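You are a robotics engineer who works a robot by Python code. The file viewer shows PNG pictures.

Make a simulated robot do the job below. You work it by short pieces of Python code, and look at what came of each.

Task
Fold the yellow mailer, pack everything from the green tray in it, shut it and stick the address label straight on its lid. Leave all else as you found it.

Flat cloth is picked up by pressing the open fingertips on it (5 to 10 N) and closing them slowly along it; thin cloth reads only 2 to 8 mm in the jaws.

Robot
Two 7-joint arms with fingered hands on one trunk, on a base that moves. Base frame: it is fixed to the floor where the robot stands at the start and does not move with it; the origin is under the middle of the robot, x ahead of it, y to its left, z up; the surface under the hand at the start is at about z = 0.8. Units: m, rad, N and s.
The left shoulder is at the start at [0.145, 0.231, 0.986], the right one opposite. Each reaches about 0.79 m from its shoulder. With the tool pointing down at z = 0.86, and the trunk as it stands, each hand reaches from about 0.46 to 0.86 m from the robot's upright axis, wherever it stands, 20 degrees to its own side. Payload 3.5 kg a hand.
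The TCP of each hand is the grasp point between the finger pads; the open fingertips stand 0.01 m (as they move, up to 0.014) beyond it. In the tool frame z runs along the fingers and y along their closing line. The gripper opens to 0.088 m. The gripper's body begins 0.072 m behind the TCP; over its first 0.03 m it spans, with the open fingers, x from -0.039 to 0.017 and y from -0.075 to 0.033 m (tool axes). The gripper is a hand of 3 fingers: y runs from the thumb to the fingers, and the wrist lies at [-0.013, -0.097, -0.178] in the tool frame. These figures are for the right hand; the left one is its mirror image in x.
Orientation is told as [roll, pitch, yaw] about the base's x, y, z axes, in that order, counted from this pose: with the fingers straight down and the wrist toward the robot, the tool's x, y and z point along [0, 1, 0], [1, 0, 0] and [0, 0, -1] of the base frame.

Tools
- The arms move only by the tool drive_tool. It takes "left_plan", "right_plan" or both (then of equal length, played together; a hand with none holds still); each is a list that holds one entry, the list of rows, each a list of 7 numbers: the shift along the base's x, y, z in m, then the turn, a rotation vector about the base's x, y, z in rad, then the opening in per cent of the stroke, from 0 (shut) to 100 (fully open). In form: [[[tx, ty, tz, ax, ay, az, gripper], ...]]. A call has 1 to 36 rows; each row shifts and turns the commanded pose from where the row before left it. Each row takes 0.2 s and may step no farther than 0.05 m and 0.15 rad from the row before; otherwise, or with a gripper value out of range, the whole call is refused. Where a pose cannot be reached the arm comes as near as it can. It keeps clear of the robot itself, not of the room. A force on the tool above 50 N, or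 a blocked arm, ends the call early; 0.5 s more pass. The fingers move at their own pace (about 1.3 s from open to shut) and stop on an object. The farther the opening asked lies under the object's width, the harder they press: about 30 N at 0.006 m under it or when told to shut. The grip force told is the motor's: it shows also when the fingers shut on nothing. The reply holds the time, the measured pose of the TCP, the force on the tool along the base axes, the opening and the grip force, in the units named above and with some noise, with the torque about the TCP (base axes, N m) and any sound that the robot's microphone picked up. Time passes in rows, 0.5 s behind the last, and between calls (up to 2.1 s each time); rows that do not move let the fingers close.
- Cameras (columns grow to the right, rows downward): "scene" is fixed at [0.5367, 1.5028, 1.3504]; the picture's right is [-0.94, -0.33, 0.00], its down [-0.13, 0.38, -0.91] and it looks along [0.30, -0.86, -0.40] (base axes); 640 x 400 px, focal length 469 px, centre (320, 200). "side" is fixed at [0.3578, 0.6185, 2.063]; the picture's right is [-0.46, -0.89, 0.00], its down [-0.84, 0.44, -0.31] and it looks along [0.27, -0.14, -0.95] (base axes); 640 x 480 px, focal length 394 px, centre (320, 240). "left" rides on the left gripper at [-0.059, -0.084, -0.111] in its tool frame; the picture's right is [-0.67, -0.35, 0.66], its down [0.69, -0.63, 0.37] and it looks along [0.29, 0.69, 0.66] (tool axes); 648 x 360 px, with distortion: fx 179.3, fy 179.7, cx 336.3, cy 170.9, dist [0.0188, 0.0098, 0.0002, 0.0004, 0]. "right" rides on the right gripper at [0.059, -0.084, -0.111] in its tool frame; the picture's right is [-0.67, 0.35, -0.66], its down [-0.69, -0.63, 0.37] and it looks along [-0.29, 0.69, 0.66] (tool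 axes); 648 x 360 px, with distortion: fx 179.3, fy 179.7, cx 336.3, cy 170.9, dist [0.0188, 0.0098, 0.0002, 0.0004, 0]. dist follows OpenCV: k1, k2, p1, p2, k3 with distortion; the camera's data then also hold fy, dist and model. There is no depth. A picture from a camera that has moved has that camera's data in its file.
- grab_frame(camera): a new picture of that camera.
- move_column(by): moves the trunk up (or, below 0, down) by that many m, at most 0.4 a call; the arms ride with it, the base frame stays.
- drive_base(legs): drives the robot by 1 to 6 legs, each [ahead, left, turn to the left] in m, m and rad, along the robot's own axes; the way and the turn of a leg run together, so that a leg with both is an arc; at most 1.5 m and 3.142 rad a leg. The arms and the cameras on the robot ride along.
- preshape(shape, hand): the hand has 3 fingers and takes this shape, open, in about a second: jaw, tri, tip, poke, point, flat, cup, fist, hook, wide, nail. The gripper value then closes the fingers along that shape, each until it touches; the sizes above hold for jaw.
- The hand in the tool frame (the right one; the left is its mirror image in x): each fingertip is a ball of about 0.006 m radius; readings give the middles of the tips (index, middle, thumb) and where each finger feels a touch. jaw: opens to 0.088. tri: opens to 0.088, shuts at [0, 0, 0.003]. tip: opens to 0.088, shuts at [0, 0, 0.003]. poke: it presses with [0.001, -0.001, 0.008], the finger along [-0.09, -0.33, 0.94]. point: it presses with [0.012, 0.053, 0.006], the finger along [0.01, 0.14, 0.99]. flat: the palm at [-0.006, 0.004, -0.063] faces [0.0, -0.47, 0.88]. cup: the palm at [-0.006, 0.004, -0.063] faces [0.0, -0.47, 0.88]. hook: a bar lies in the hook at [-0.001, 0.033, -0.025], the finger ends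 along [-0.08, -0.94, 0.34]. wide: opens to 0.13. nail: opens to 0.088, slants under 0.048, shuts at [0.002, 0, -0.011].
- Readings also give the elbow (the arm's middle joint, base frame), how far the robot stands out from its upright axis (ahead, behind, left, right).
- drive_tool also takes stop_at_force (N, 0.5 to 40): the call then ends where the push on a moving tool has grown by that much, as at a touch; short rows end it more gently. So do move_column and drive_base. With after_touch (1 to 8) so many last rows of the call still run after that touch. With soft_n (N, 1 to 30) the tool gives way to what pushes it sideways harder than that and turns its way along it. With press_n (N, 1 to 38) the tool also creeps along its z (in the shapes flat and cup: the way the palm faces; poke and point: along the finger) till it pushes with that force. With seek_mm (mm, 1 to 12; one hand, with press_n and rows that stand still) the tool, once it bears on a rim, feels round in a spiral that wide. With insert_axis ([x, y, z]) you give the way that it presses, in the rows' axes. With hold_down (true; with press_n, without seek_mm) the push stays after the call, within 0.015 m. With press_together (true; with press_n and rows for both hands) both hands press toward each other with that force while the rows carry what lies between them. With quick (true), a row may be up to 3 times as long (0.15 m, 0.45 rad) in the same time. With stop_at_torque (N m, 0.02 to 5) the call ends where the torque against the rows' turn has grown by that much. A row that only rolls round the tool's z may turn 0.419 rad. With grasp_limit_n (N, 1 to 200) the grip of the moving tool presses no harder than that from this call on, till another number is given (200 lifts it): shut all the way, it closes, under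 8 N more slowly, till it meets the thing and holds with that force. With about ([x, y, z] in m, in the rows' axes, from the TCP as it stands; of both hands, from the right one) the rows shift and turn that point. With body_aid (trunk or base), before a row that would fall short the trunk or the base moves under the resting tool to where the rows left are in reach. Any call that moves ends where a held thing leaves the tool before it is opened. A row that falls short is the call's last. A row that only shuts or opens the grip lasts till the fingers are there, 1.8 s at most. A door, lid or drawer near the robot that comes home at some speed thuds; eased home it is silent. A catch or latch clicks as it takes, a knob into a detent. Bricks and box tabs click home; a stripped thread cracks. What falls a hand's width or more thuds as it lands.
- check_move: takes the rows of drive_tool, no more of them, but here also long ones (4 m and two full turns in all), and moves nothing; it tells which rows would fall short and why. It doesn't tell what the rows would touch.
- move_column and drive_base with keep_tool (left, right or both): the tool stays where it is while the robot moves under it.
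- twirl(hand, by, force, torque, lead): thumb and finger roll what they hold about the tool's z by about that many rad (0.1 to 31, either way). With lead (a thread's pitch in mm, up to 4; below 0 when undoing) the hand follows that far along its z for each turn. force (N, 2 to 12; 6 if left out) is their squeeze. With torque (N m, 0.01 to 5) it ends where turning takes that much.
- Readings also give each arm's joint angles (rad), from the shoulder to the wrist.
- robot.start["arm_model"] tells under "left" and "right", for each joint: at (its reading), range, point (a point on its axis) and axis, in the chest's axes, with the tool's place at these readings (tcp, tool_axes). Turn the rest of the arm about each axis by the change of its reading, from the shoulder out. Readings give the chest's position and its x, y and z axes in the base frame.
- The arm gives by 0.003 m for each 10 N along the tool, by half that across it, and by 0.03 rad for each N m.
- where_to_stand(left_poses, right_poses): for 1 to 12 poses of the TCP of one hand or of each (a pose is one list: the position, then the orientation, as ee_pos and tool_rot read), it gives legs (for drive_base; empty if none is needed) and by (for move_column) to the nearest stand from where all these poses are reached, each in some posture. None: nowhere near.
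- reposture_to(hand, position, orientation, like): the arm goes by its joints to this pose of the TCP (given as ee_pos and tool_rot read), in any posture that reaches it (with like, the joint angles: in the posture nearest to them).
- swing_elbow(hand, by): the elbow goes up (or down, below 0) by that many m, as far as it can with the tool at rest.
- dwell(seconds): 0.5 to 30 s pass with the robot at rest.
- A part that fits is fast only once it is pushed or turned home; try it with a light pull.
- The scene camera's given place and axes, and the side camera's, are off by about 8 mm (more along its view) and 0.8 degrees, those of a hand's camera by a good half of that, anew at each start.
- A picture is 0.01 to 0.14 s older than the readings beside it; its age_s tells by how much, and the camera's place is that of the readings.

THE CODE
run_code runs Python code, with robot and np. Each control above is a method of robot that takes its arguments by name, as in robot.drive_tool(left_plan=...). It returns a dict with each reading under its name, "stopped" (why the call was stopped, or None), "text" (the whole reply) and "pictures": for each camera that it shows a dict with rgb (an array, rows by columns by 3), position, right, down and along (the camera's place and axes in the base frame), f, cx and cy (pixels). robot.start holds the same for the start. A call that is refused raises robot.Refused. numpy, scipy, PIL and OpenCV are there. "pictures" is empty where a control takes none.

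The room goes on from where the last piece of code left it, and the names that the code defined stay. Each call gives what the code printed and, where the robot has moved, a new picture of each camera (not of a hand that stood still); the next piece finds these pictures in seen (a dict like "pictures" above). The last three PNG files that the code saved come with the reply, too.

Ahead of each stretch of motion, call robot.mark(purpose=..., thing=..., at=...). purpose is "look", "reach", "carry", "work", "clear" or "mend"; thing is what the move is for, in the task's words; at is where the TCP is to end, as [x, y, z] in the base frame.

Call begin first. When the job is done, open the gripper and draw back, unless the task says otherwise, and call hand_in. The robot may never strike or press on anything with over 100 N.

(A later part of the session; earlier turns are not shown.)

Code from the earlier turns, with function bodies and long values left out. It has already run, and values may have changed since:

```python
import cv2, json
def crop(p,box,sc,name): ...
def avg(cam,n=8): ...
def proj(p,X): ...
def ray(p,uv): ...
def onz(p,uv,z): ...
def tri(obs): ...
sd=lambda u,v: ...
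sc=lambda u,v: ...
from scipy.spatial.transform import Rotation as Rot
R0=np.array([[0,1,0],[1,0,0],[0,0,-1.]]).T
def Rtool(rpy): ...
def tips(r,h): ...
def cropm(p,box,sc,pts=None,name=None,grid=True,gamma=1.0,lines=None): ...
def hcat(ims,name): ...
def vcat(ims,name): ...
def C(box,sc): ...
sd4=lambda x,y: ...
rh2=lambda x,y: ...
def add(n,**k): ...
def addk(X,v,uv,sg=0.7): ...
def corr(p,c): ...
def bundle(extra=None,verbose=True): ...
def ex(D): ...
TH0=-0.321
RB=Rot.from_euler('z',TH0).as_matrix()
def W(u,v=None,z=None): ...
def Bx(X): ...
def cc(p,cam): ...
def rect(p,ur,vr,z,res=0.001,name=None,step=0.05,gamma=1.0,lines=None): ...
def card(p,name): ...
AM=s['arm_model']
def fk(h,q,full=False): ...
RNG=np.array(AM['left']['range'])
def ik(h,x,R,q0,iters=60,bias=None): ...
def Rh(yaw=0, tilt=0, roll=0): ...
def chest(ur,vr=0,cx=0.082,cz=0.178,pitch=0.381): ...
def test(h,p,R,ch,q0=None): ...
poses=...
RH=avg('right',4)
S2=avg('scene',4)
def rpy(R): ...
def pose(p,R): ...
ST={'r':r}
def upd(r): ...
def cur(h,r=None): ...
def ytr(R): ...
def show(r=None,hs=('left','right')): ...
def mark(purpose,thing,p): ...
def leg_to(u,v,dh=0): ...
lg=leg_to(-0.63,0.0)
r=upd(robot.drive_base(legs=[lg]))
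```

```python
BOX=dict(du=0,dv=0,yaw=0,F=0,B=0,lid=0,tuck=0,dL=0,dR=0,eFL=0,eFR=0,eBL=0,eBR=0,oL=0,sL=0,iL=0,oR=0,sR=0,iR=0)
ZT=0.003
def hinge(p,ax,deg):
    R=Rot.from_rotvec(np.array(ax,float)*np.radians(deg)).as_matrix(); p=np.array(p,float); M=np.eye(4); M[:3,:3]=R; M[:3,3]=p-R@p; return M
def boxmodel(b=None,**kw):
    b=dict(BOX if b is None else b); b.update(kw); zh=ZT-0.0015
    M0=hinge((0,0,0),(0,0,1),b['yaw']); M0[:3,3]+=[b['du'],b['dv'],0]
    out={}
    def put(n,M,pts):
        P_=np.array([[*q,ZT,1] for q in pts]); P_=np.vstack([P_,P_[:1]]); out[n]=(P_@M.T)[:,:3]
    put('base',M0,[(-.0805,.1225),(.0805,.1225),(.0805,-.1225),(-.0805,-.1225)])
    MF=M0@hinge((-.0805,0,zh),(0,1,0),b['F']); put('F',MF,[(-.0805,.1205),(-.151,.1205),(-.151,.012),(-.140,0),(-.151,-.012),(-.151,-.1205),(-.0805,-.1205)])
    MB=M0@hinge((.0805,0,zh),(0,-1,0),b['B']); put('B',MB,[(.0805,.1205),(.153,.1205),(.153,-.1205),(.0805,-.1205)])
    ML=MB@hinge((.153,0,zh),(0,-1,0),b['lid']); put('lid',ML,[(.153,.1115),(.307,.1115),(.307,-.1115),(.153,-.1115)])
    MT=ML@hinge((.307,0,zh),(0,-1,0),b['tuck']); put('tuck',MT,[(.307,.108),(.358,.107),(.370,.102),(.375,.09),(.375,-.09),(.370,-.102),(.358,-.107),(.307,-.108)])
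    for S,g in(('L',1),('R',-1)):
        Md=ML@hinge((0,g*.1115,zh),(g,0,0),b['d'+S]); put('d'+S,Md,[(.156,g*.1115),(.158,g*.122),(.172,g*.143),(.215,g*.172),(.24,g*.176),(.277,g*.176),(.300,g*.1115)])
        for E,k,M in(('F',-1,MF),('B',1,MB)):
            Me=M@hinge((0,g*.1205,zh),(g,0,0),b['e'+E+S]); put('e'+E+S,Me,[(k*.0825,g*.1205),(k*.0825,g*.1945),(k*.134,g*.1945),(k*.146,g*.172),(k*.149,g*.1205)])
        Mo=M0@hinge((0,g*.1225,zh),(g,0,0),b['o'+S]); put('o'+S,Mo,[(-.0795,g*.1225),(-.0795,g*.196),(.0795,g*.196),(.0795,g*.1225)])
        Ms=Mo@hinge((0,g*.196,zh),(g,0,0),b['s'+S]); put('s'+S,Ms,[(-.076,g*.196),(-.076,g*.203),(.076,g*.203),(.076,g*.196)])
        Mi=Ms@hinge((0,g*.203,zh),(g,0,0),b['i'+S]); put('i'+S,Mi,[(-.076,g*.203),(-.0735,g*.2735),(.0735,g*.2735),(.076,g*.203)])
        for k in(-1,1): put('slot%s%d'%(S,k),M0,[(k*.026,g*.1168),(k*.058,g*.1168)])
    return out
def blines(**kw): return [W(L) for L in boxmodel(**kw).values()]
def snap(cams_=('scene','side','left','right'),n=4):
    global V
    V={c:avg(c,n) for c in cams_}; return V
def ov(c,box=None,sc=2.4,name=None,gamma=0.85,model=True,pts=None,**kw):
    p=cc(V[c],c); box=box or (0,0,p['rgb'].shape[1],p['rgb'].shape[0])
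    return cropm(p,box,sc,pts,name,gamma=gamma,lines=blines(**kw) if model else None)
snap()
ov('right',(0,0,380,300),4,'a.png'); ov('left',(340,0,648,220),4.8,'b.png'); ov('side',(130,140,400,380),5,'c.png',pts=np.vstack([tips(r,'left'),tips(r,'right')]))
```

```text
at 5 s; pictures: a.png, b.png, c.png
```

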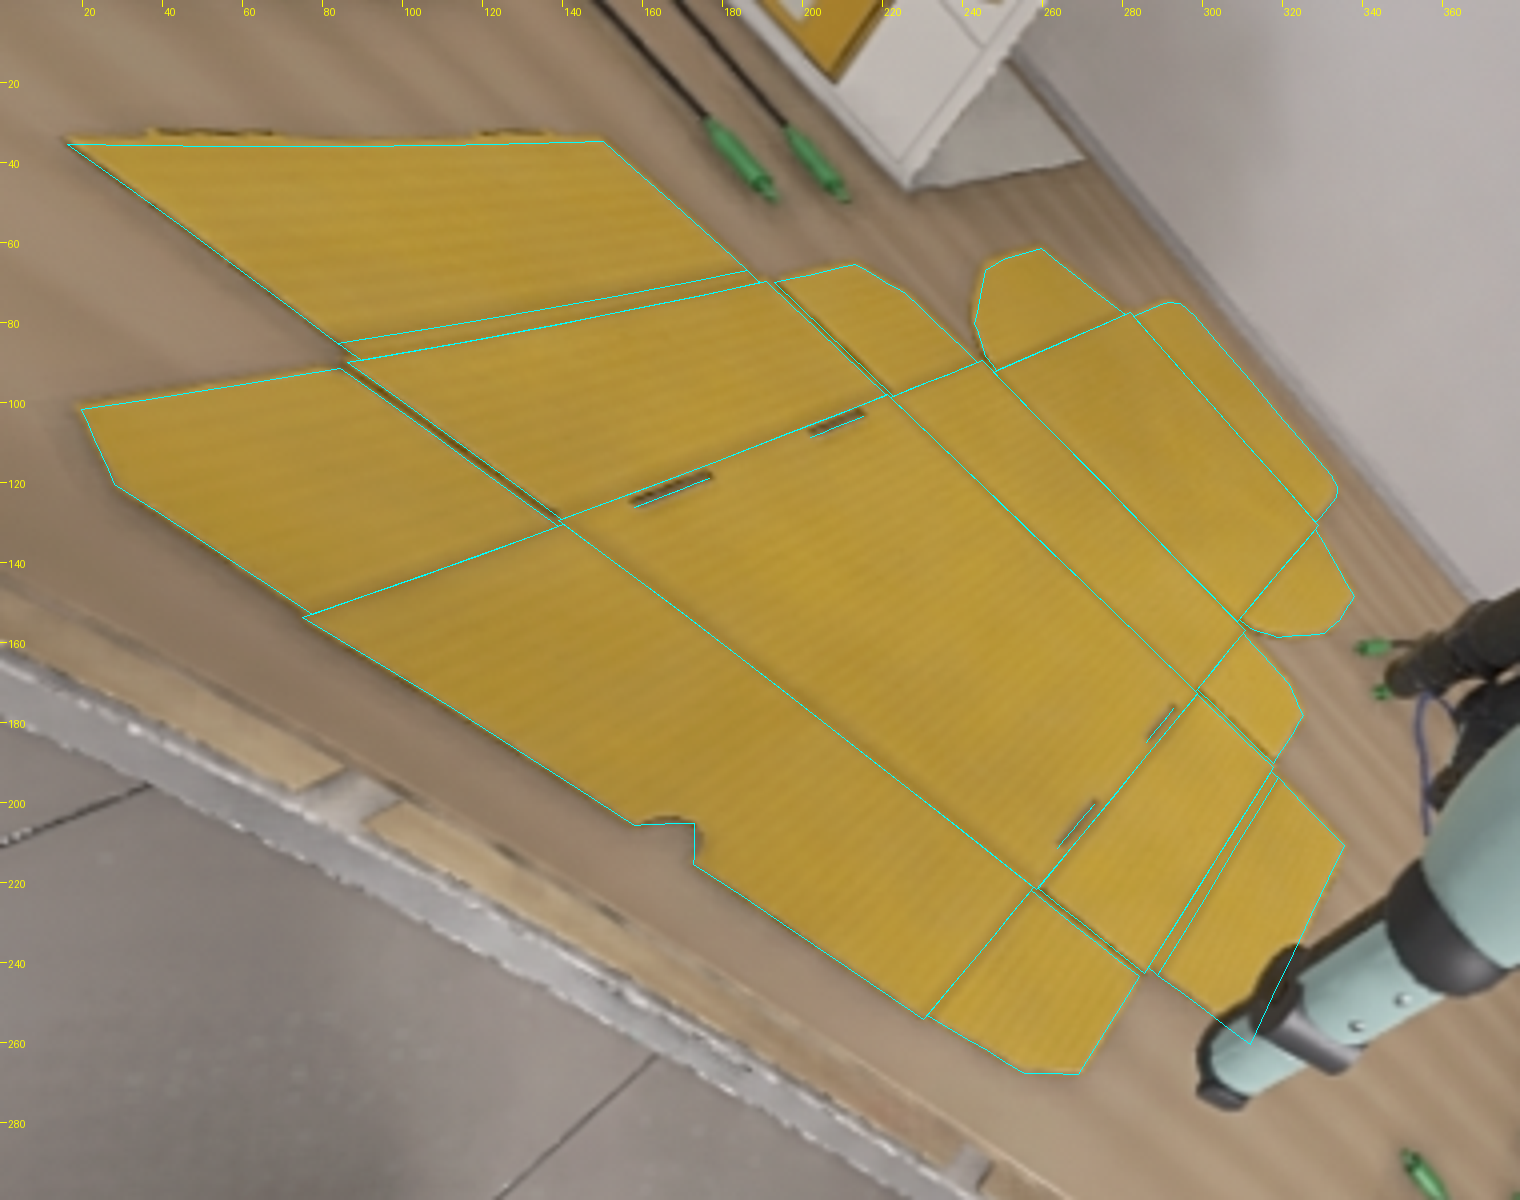

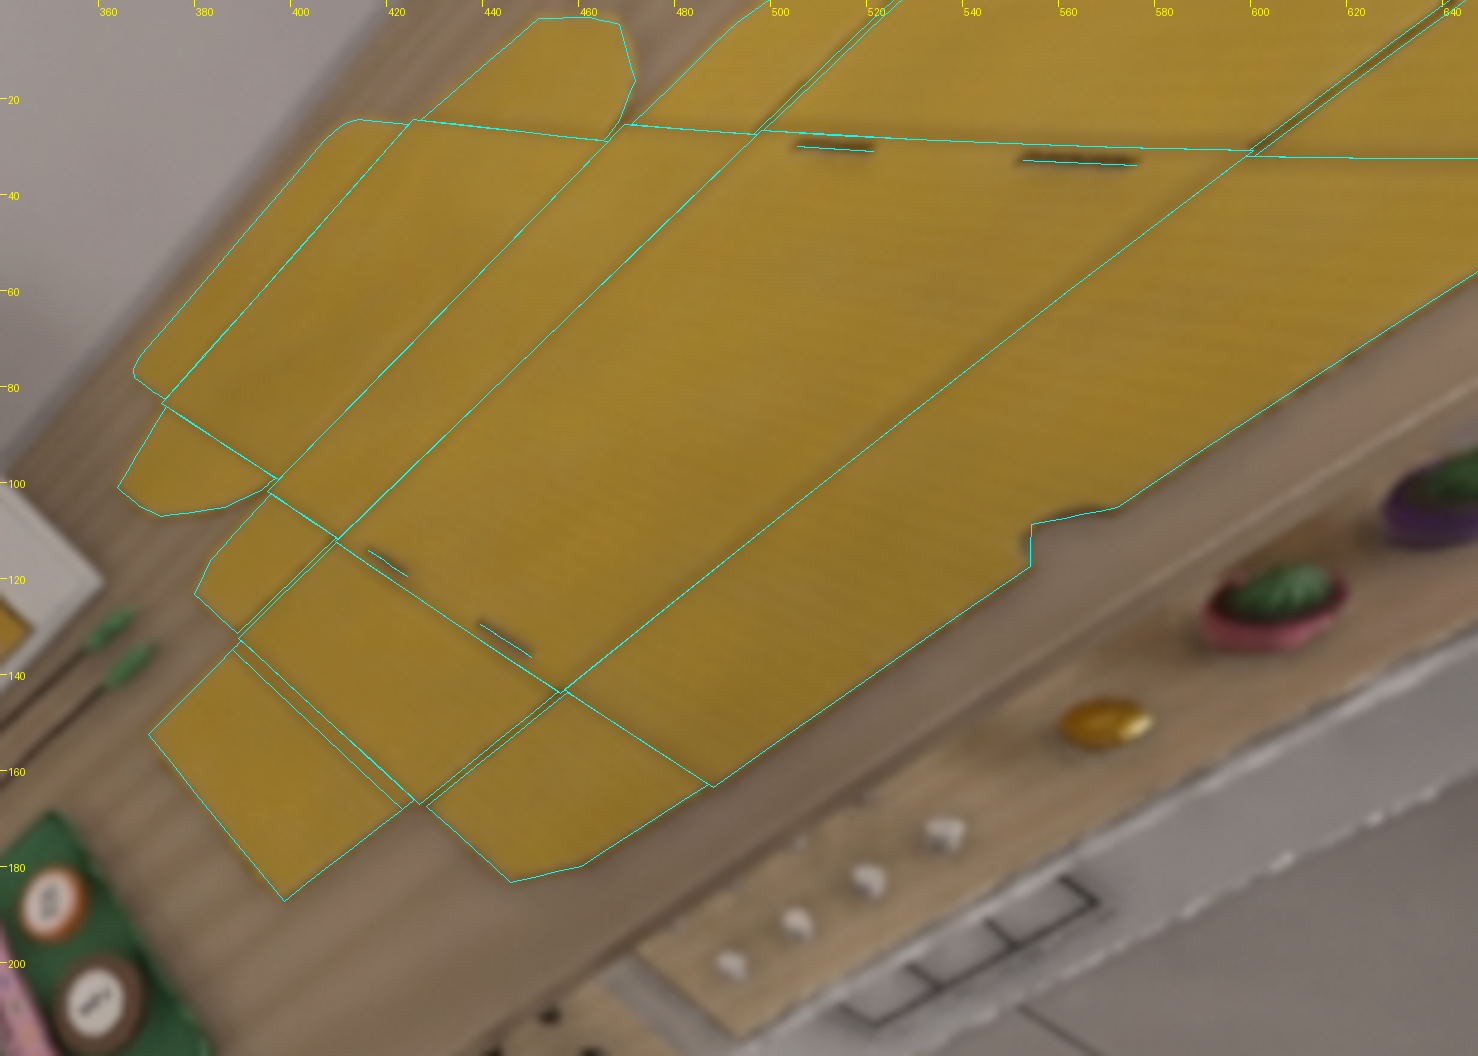

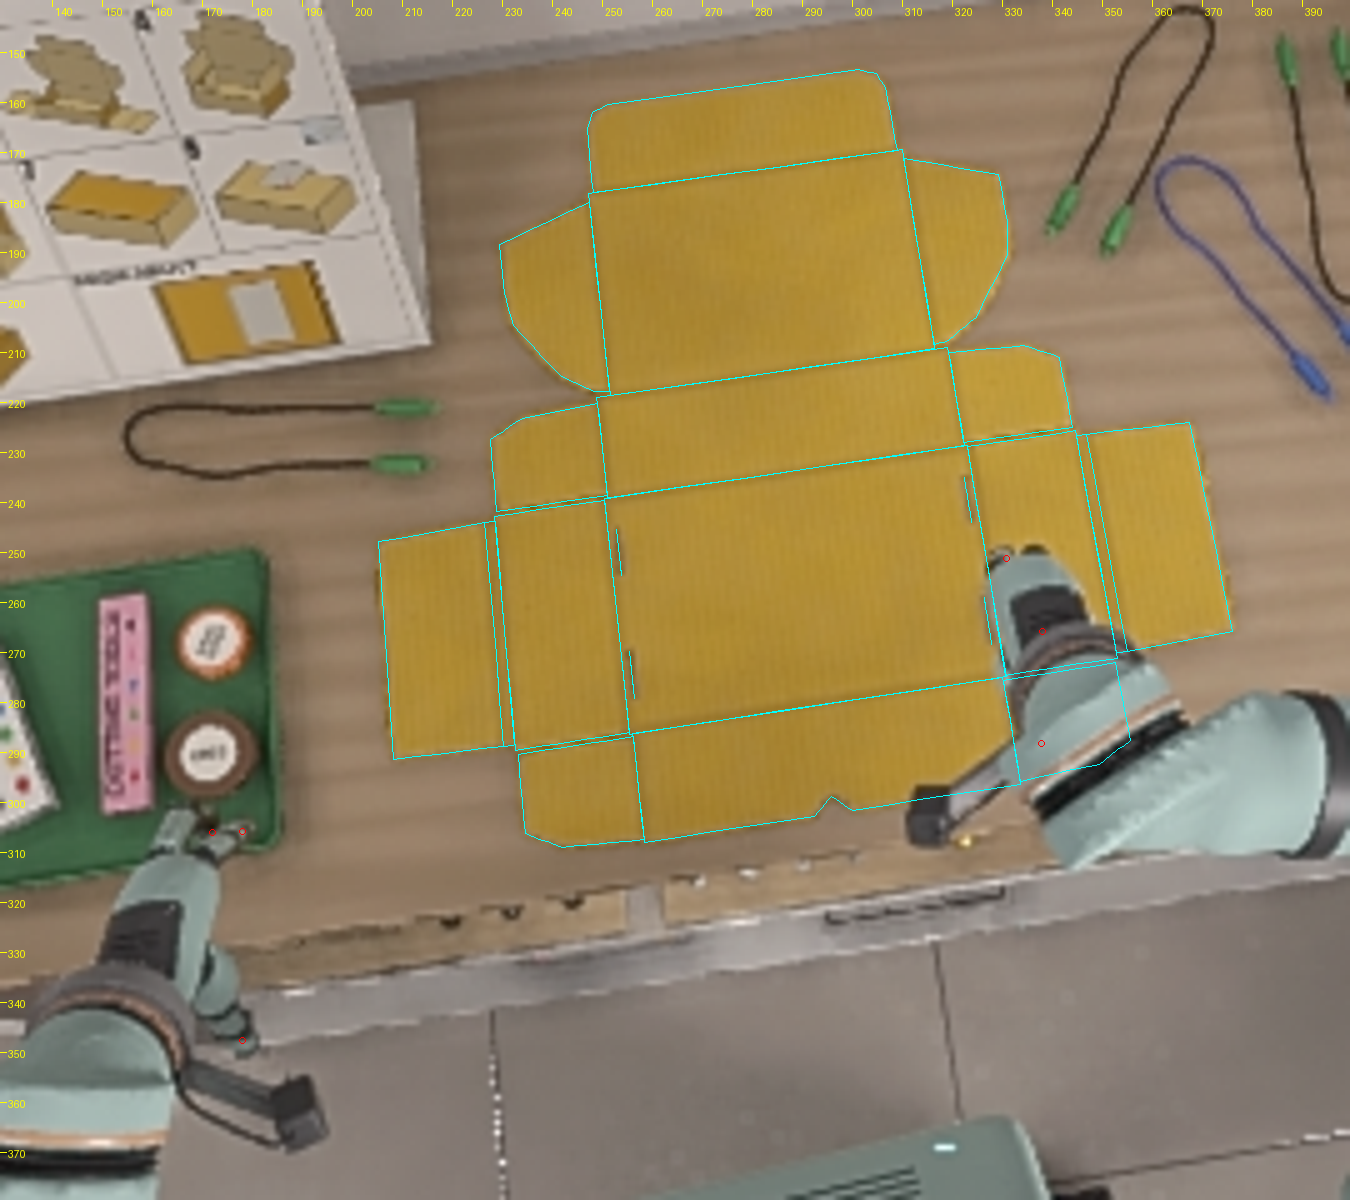

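```python
from scipy.spatial.transform import Slerp
from scipy.interpolate import PchipInterpolator
GR={'left':100.,'right':100.}
def rows_from(h,poses,start=None):
    p,R=start or cur(h); out=[]
    for q,Q,g in poses:
        q=np.array(q,float)
        out.append([*map(float,RB@(q-p)),*map(float,RB@Rot.from_matrix(Q@R.T).as_rotvec()),float(g)]); p,R=q,Q
    return out
def plan(wl=None,wr=None,step=0.04,rstep=0.13,ease=True,nmin=1):
    # way points (p,R,grip); both lists of equal length are passed at the same times
    Wp={h:w for h,w in(('left',wl),('right',wr)) if w}
    K={}
    for h,w in Wp.items():
        p,R=cur(h); k=[(p,R,GR[h])]
        for a in w:
            k.append((k[-1][0] if a[0] is None else np.array(a[0],float),k[-1][1] if len(a)<2 or a[1] is None else a[1],k[-1][2] if len(a)<3 or a[2] is None else a[2]))
        K[h]=k
    m=len(next(iter(K.values())))
    dt=[max(max(np.linalg.norm(k[i+1][0]-k[i][0])/step,Rot.from_matrix(k[i+1][1]@k[i][1].T).magnitude()/rstep,0.05) for k in K.values()) for i in range(m-1)]
    t=np.concatenate([[0],np.cumsum(dt)]); n=max(nmin,int(np.ceil(t[-1]*(1.1 if ease else 1)-1e-6)))
    while True:
        x=np.arange(1,n+1)/n
        if ease and n>3:
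            w_=np.ones(n); w_[0]=w_[-1]=0.55; x=np.cumsum(w_)/w_.sum()
        ts=np.clip(x*t[-1],0,t[-1]); out={}; PP={}
        for h,k in K.items():
            ps=PchipInterpolator(t,np.array([a[0] for a in k]))(ts); Rs=Slerp(t,Rot.from_matrix([a[1] for a in k]))(ts).as_matrix(); gs=np.interp(ts,t,[a[2] for a in k])
            PP[h]=list(zip(ps,Rs,gs)); out[h]=rows_from(h,PP[h])
        if all(np.linalg.norm(rw[:3])<0.0495 and np.linalg.norm(rw[3:6])<0.149 for o in out.values() for rw in o): break
        n+=1
    ST['poses']=PP
    return out
def chk(pl):
    o=robot.check_move(**{h+'_plan':[v] for h,v in pl.items()}); print('check',len(next(iter(pl.values()))),'rows:',o['text'][:900]); return o
def run(pl,quiet=False,**kw):
    n=len(next(iter(pl.values())))
    for i in range(0,n,36):
        r=upd(robot.drive_tool(**{h+'_plan':[v[i:i+36]] for h,v in pl.items()},**kw))
        for h,v in pl.items(): GR[h]=v[i:i+36][-1][6]
        LOG.append(r)
        if r['stopped']: break
    if not quiet: show(r,hs=list(pl))
    return r
LOG=[]
def tcp_for(tip_box,tip_tool,R): return np.array(tip_box,float)-R@np.array(tip_tool,float)
RF=Rh(15,20)
pr=tcp_for((-0.160,-0.05,0.03),(0,-0.03,-0.003),RF)
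pl=plan([((-0.08,0.15,0.16),Rh(-35),75),((0.01,0.07,0.03),Rh(-60),60)],[((-0.13,-0.07,0.15),Rh(9,10),70),(pr,RF,50)])
chk(pl)
```

```text
check 12 rows: every row is in reach
left fingertips at the last pose, as now bent (base frame): [[0.751, 0.564, 0.83], [0.764, 0.565, 0.829], [0.736, 0.661, 0.831]]
right fingertips at the last pose, as now bent (base frame): [[0.622, 0.548, 0.853], [0.558, 0.544, 0.875], [0.529, 0.553, 0.82]]
at 5 s; pictures: scene, side
```

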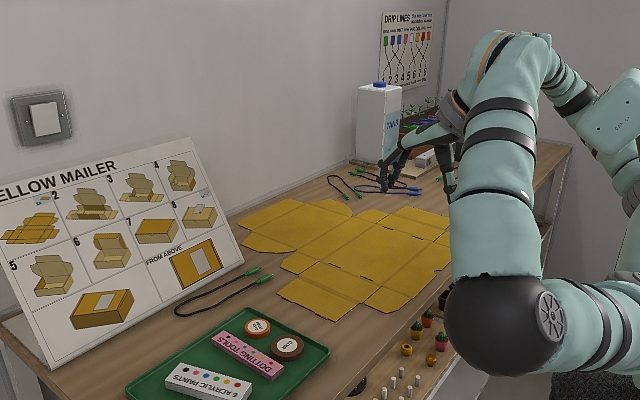

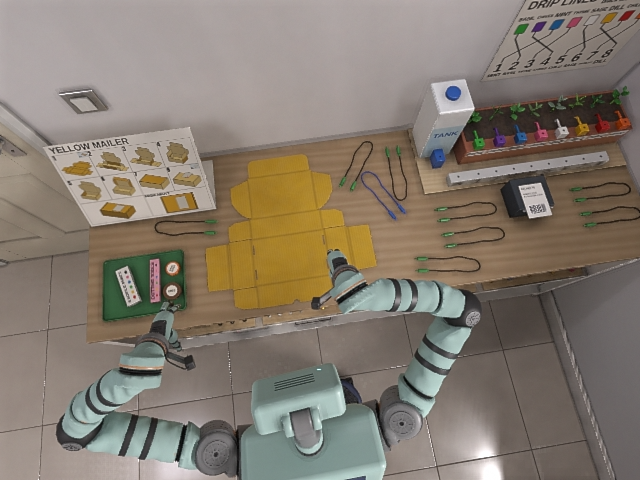

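```python
mark("reach","yellow mailer: floor and front wall",pr)
run(pl)
snap()
print(ST['r']['right_fingertips'])
ov('right',(200,100,460,340),5,'a.png',gamma=0.7); ov('left',(340,0,648,300),4,'b.png',gamma=0.7,model=False)
```

```text
t 8.6 stopped: None | base [-0.6424  0.0003] 0.024 chest z 0.9786 [-0.075, 0.38]
  left jaw p [0.0085 0.0706 0.0312] ytr [-59.8  -0.1   0.1] F [ 0.3 -0.8  0.5] w 0.0533 gf 0.0 elbow [-0.23  0.33  0.08] q [ 1.44  0.61 -0.46  1.45  1.74 -1.79  0.34]
     tips [[0.0202, 0.0413, 0.0273], [0.0324, 0.0467, 0.0287], [-0.0077, 0.0986, 0.0296]]
  right nail p [-0.1332 -0.0433  0.0389] ytr [15.1 19.8  0. ] F [0.1 0.  0. ] w 0.0438 gf 0.1 elbow [-0.23 -0.38  0.16] q [ 1.67  0.99 -1.16  2.46  1.2  -1.96  2.19]
     tips [[-0.111, -0.0375, 0.058], [-0.147, -0.0554, 0.0754], [-0.1627, -0.0502, 0.04]]
  >> left joints allow a turn about the tool's z of: [1.222, -1.92]
  >> right joints allow a turn about the tool's z of: [0.349, -5.585]
[[-0.0001, 0.0281, -0.0102], [-0.008, -0.0031, -0.0399], [0.0011, -0.0281, -0.0113]]
at 9 s; pictures: scene, right, left, side, a.png, b.png
```

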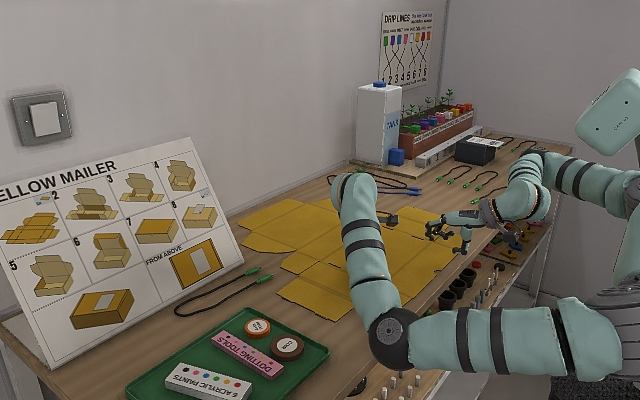

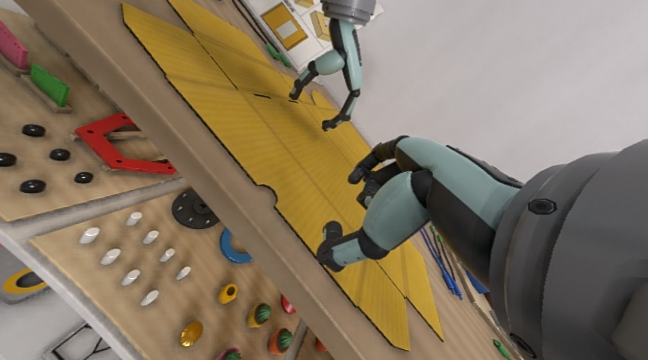

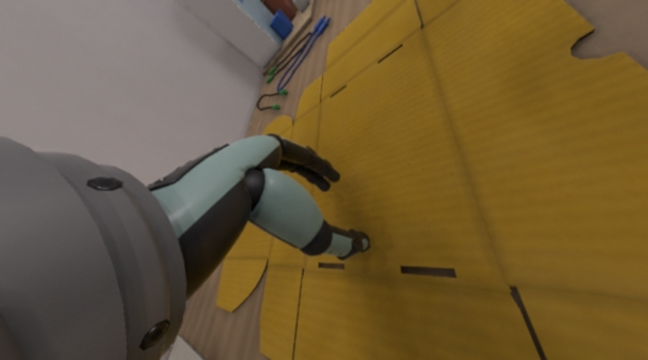

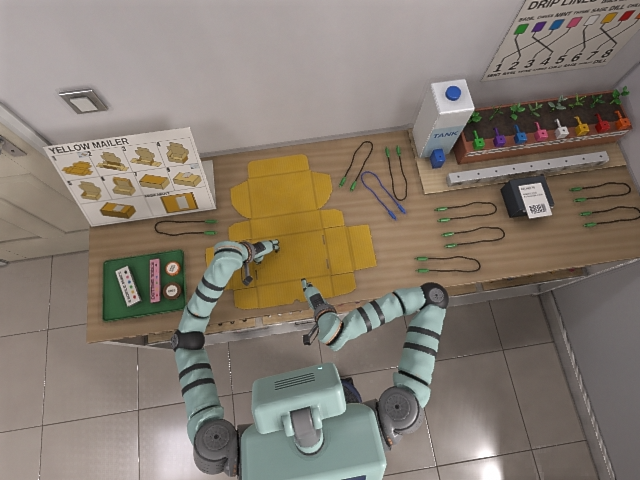

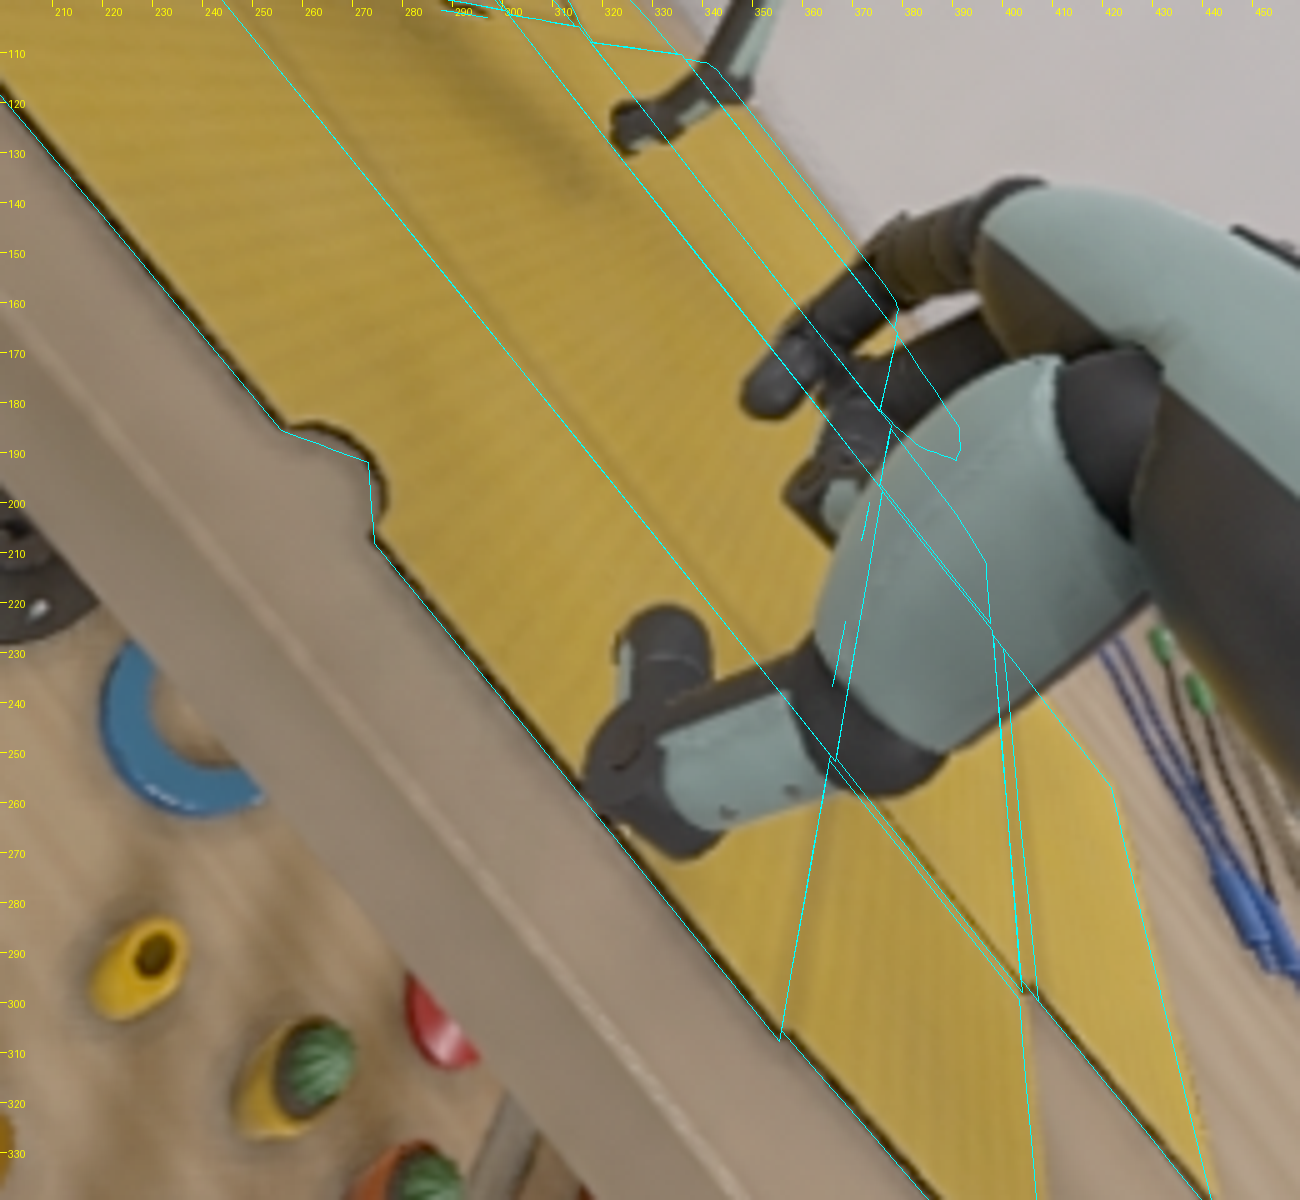

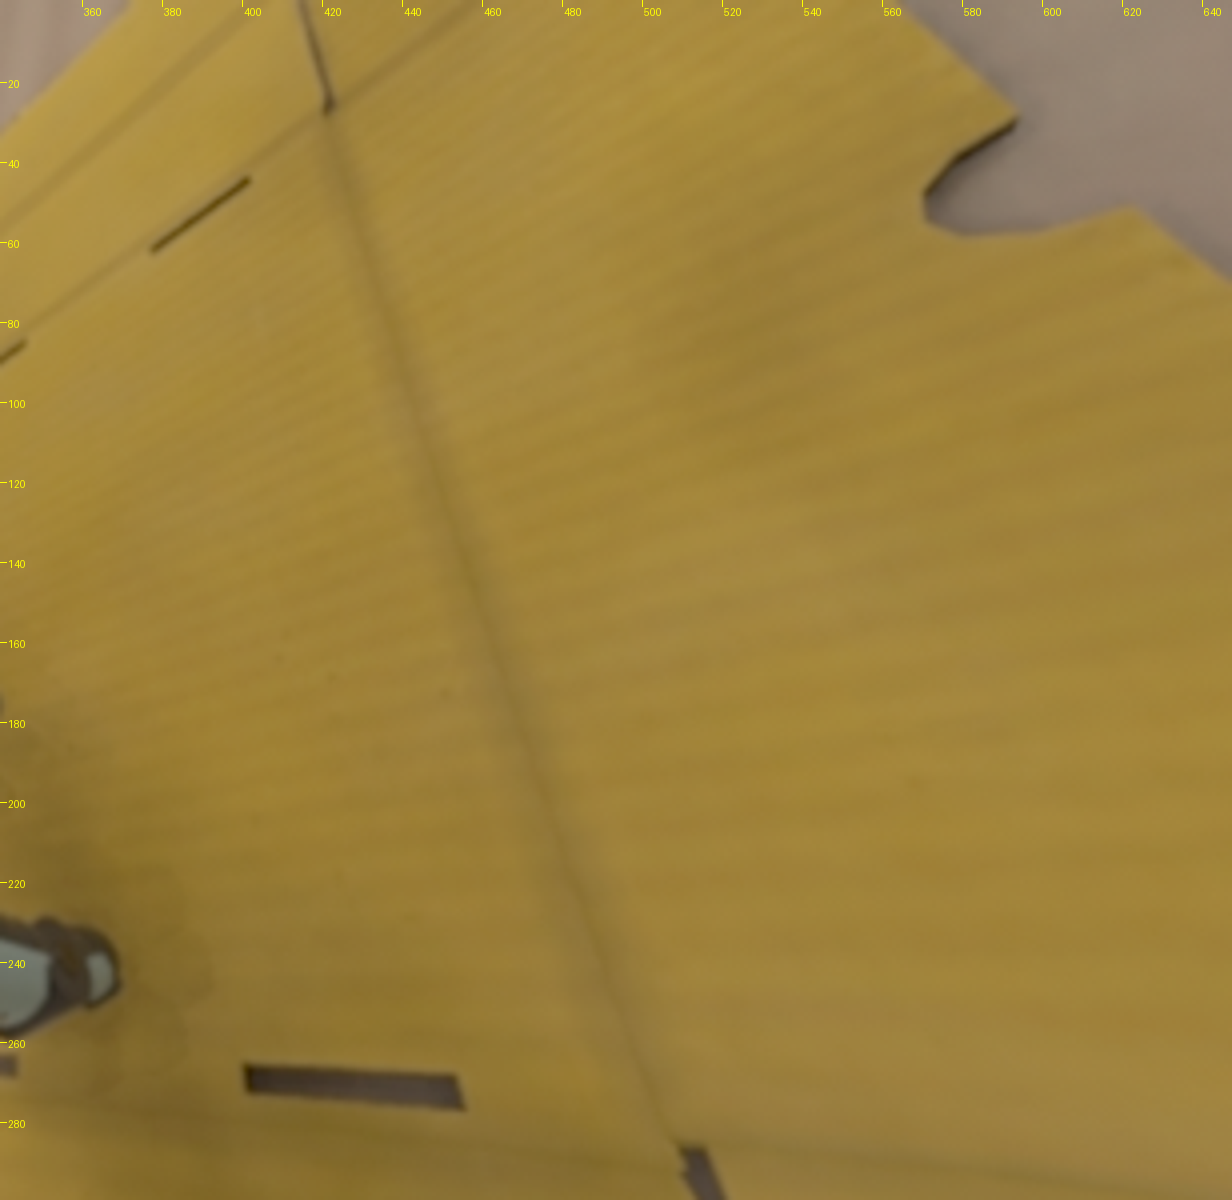

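```python
snap(('scene','right'),8)
T=np.vstack([tips(ST['r'],'left'),tips(ST['r'],'right')])
a=ov('scene',(415,195,495,265),14,None,gamma=0.7,model=False,pts=T); a.save('a.png')
hcat([ov('right',(300,205,390,285),10,None,gamma=0.6,model=False,pts=T),ov('right',(280,20,380,140),7,None,gamma=0.6,model=False,pts=T)],'b.png')
print(ST['r']['text'])
```

```text
time_s: 8.6
left_ee_pos: [0.7458, 0.6125, 0.8312]
left_tool_rot: [0.001, 0.002, -1.365]
left_contact_force: [0.0, -0.8, 0.5]
left_wrist_torque: [0.01, -0.03, -0.01]
left_gripper_width: 0.0533
left_finger_force: 0.0
left_shape: jaw
left_fingertips: [[-0.0046, 0.0312, 0.0038], [0.0087, 0.0327, 0.0024], [0.0001, -0.0323, 0.0017]]
left_joint angles: [1.445, 0.609, -0.464, 1.454, 1.742, -1.789, 0.342]
left_elbow: [0.6038, 0.9285, 0.8808]
right_ee_pos: [0.5754, 0.5491, 0.8389]
right_tool_rot: [0.0, -0.346, -0.058]
right_contact_force: [0.1, 0.0, 0.0]
right_wrist_torque: [0.0, -0.02, -0.01]
right_gripper_width: 0.0438
right_finger_force: 0.1
right_shape: nail
right_fingertips: [[-0.0001, 0.0281, -0.0102], [-0.008, -0.0031, -0.0399], [0.0011, -0.0281, -0.0113]]
right_joint angles: [1.667, 0.988, -1.155, 2.459, 1.201, -1.965, 2.189]
right_elbow: [0.3759, 0.2643, 0.9642]
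left joints allow a turn about the tool's z of: [1.222, -1.92]
right joints allow a turn about the tool's z of: [0.349, -5.585]
trunk travel left (down, up): [-0.075, 0.38]
robot x, y, heading: [0.106, 0.7512, -0.297]
stands out: [0.695, 0.244, 0.39, 0.447]
chest position: [0.1893, 0.7279, 0.9786]
chest axes: [[0.8856, -0.2763, -0.3733], [0.2978, 0.9546, 0.0], [0.3564, -0.1112, 0.9277]]
at 9 s; pictures: a.png, b.png
```

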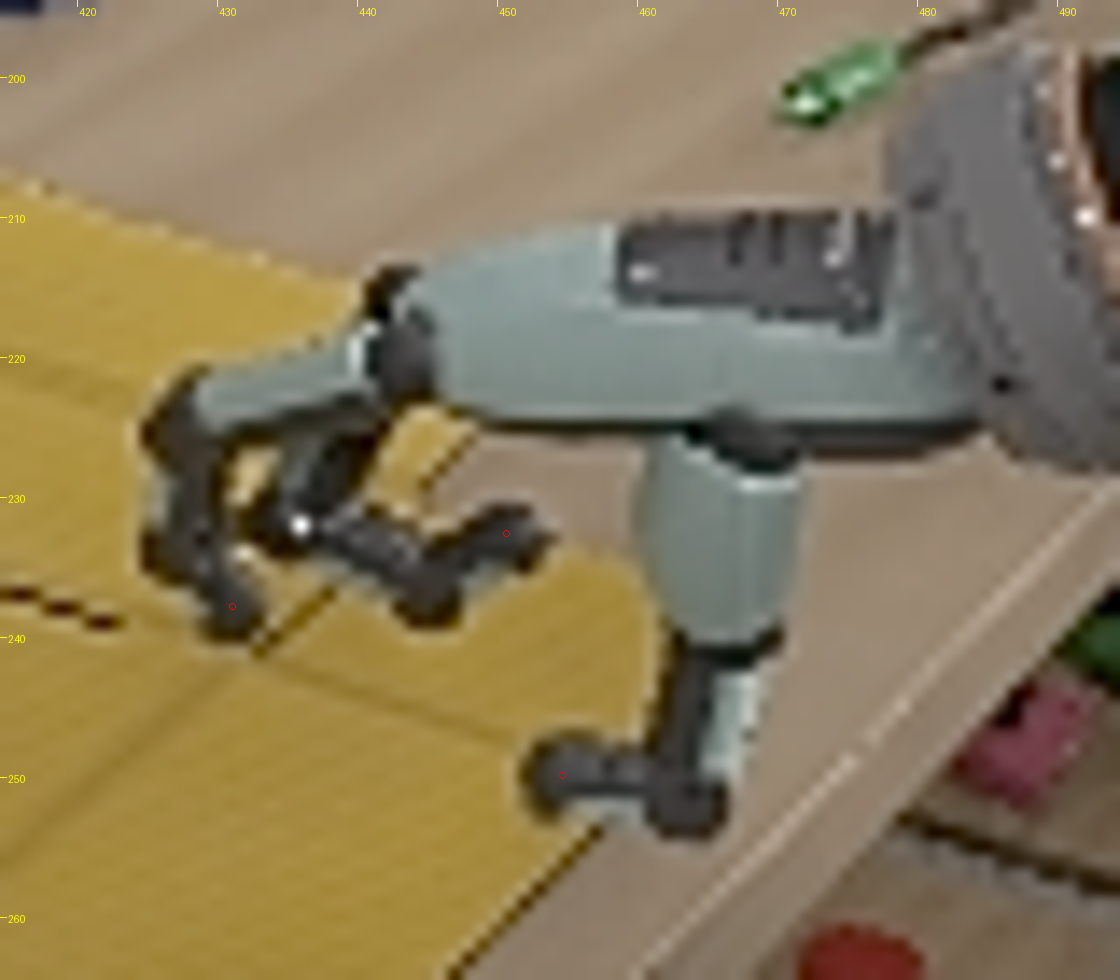

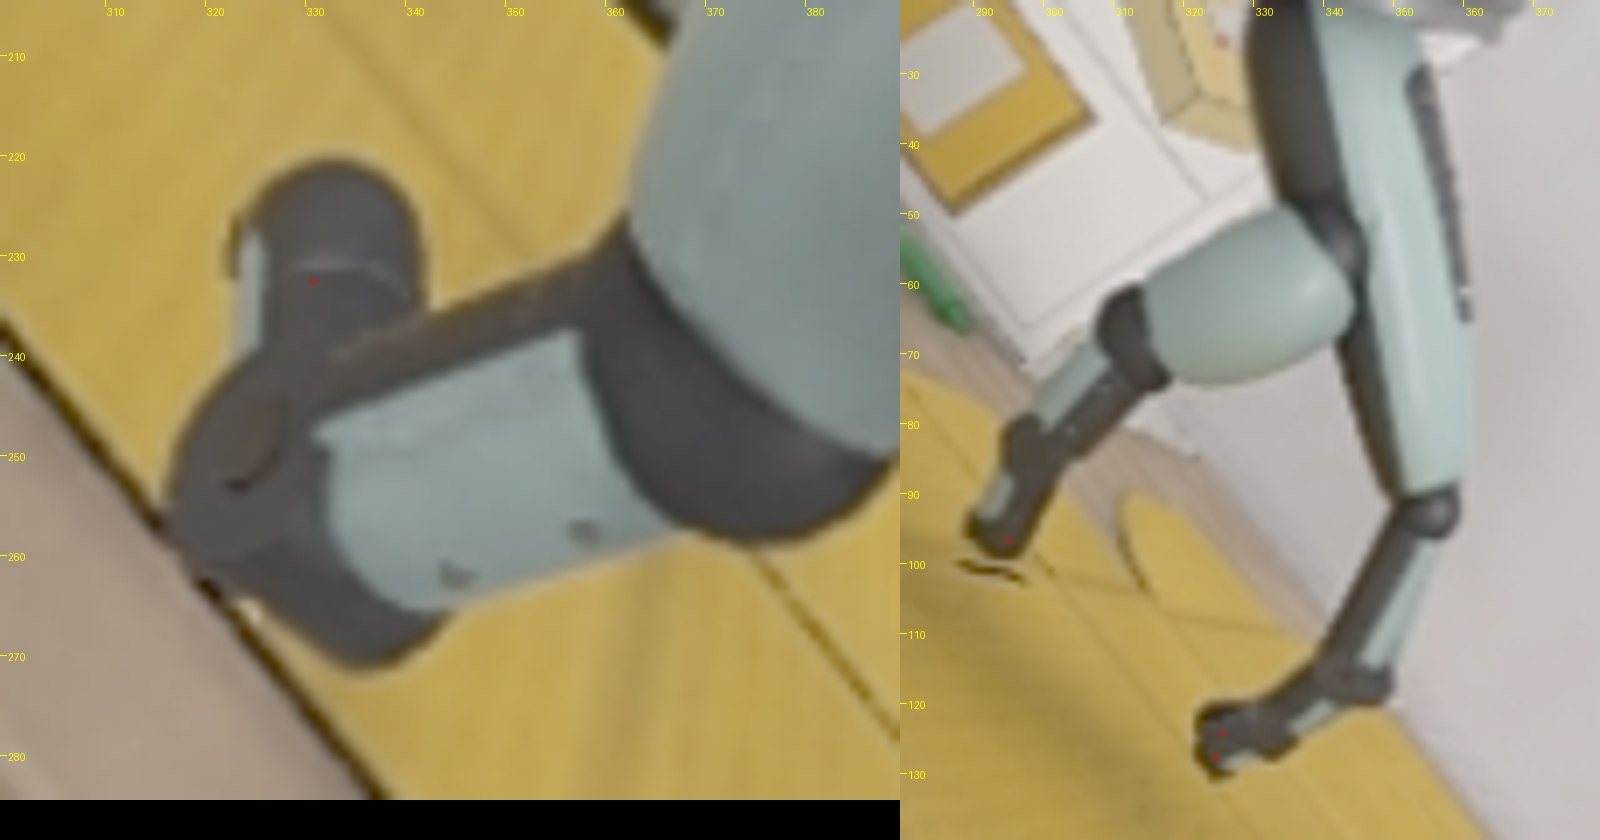

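```python
scv=cc(V['scene'],'scene'); rhv=cc(V['right'],'right'); a1=C((415,195),14); b1=C((300,205),10); b0=C((200,100),5)
p,R=cur('right')
def tool(X): return (Bx(X)-p)@R
for n,(a,b) in {'th tip':(a1(562,776),b1(332,245)),'th IP':(a1(686,806),b1(300,535)),'th MCP':(a1(725,635),b1(765,380)),'th base':(a1(742,440),b0(1110,430)),'ix tip':(a1(232,608),b0(772,388)),'ix DIP':(a1(172,552),b0(808,352)),'ix PIP':(a1(182,410),b0(905,255)),'ix MCP':(a1(402,355),b0(1020,225))}.items():
    X,e=tri([(scv,a),(rhv,b)]); print(n,tool(X),np.round(e,4))
```

```text
th tip [ 0.0028 -0.0272 -0.013 ] [0.0011 0.0011]
th IP [-0.0012 -0.0458 -0.0162] [0.0011 0.0011]
th MCP [-0.0037 -0.0373 -0.0462] [0.0026 0.0026]
th base [ 0.0124 -0.0238 -0.0824] [0.0007 0.0007]
ix tip [ 0.0029  0.0286 -0.0123] [0.0008 0.0008]
ix DIP [ 0.0002  0.0407 -0.0148] [0.0007 0.0007]
ix PIP [ 0.0041  0.0498 -0.0392] [0.0001 0.0001]
ix MCP [ 0.0106  0.0253 -0.0682] [0.0003 0.0003]
at 9 s; pictures: none, as the robot has not moved
```

```python
RF=Rh(12,11)
pr=tcp_for((-0.163,-0.05,0.016),(0.001,-0.033,-0.009),RF)
pl=plan([((0.01,0.07,0.016),Rh(-60),60)],[(pr,RF,62)],step=0.015,rstep=0.06)
chk(pl); run(pl,quiet=True)
mark("work","hold the mailer's floor down",(0.01,0.07,0.012))
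def still(h,n,g=None): return {h:[[0,0,0,0,0,0,GR[h] if g is None else g]]*n}
run(still('left',4),press_n=8,hold_down=True,quiet=True); show()
snap(('scene','right'),6)
T=np.vstack([tips(ST['r'],'left'),tips(ST['r'],'right')]); print(ST['r']['right_fingertips'])
hcat([ov('scene',(415,200,485,270),12,None,gamma=0.7,model=False,pts=T),ov('right',(280,205,370,295),9,None,gamma=0.6,model=True,pts=T)],'b.png')
```

```text
check 3 rows: every row is in reach
left fingertips at the last pose, as now bent (base frame): [[0.748, 0.579, 0.813], [0.762, 0.581, 0.813], [0.74, 0.644, 0.814]]
right fingertips at the last pose, as now bent (base frame): [[0.604, 0.546, 0.828], [0.567, 0.542, 0.851], [0.549, 0.553, 0.818]]
t 10.6 stopped: None | base [-0.6424  0.0003] 0.024 chest z 0.9783 [-0.075, 0.38]
  left jaw p [0.0092 0.0706 0.0127] ytr [-60.2   0.2   0.1] F [1.1 0.7 7.8] w 0.0527 gf 0.0 elbow [-0.23  0.32  0.07] q [ 1.41  0.59 -0.46  1.44  1.7  -1.75  0.29]
     tips [[0.0207, 0.0412, 0.009], [0.0324, 0.0471, 0.0098], [-0.0068, 0.0987, 0.0109]]
  right nail p [-0.1296 -0.0447  0.0148] ytr [11.8 11.3 -0.2] F [-0.5  0.3 -0.2] w 0.0543 gf 0.1 elbow [-0.23 -0.37  0.17] q [ 1.67  0.96 -1.17  2.36  1.33 -1.96  2.18]
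     tips [[-0.0993, -0.0389, 0.0275], [-0.1386, -0.0546, 0.0533], [-0.1627, -0.0519, 0.0169]]
  >> left_mean force: [0.74, 0.3, 3.21]
  >> left_still pressing with: 8
  >> left_touch: [[-0.0087, 0.0349, 0.0103], [0.0083, 0.0316, 0.0093], [-0.0032, -0.037, 0.0086]]
  >> right_mean force: [0.07, -0.02, 0.35]
  >> left joints allow a turn about the tool's z of: [1.222, -1.92]
[[-0.0006, 0.0327, -0.0064], [-0.008, -0.0031, -0.0399], [-0.0003, -0.0328, -0.0087]]
at 11 s; pictures: scene, right, left, side, b.png
```

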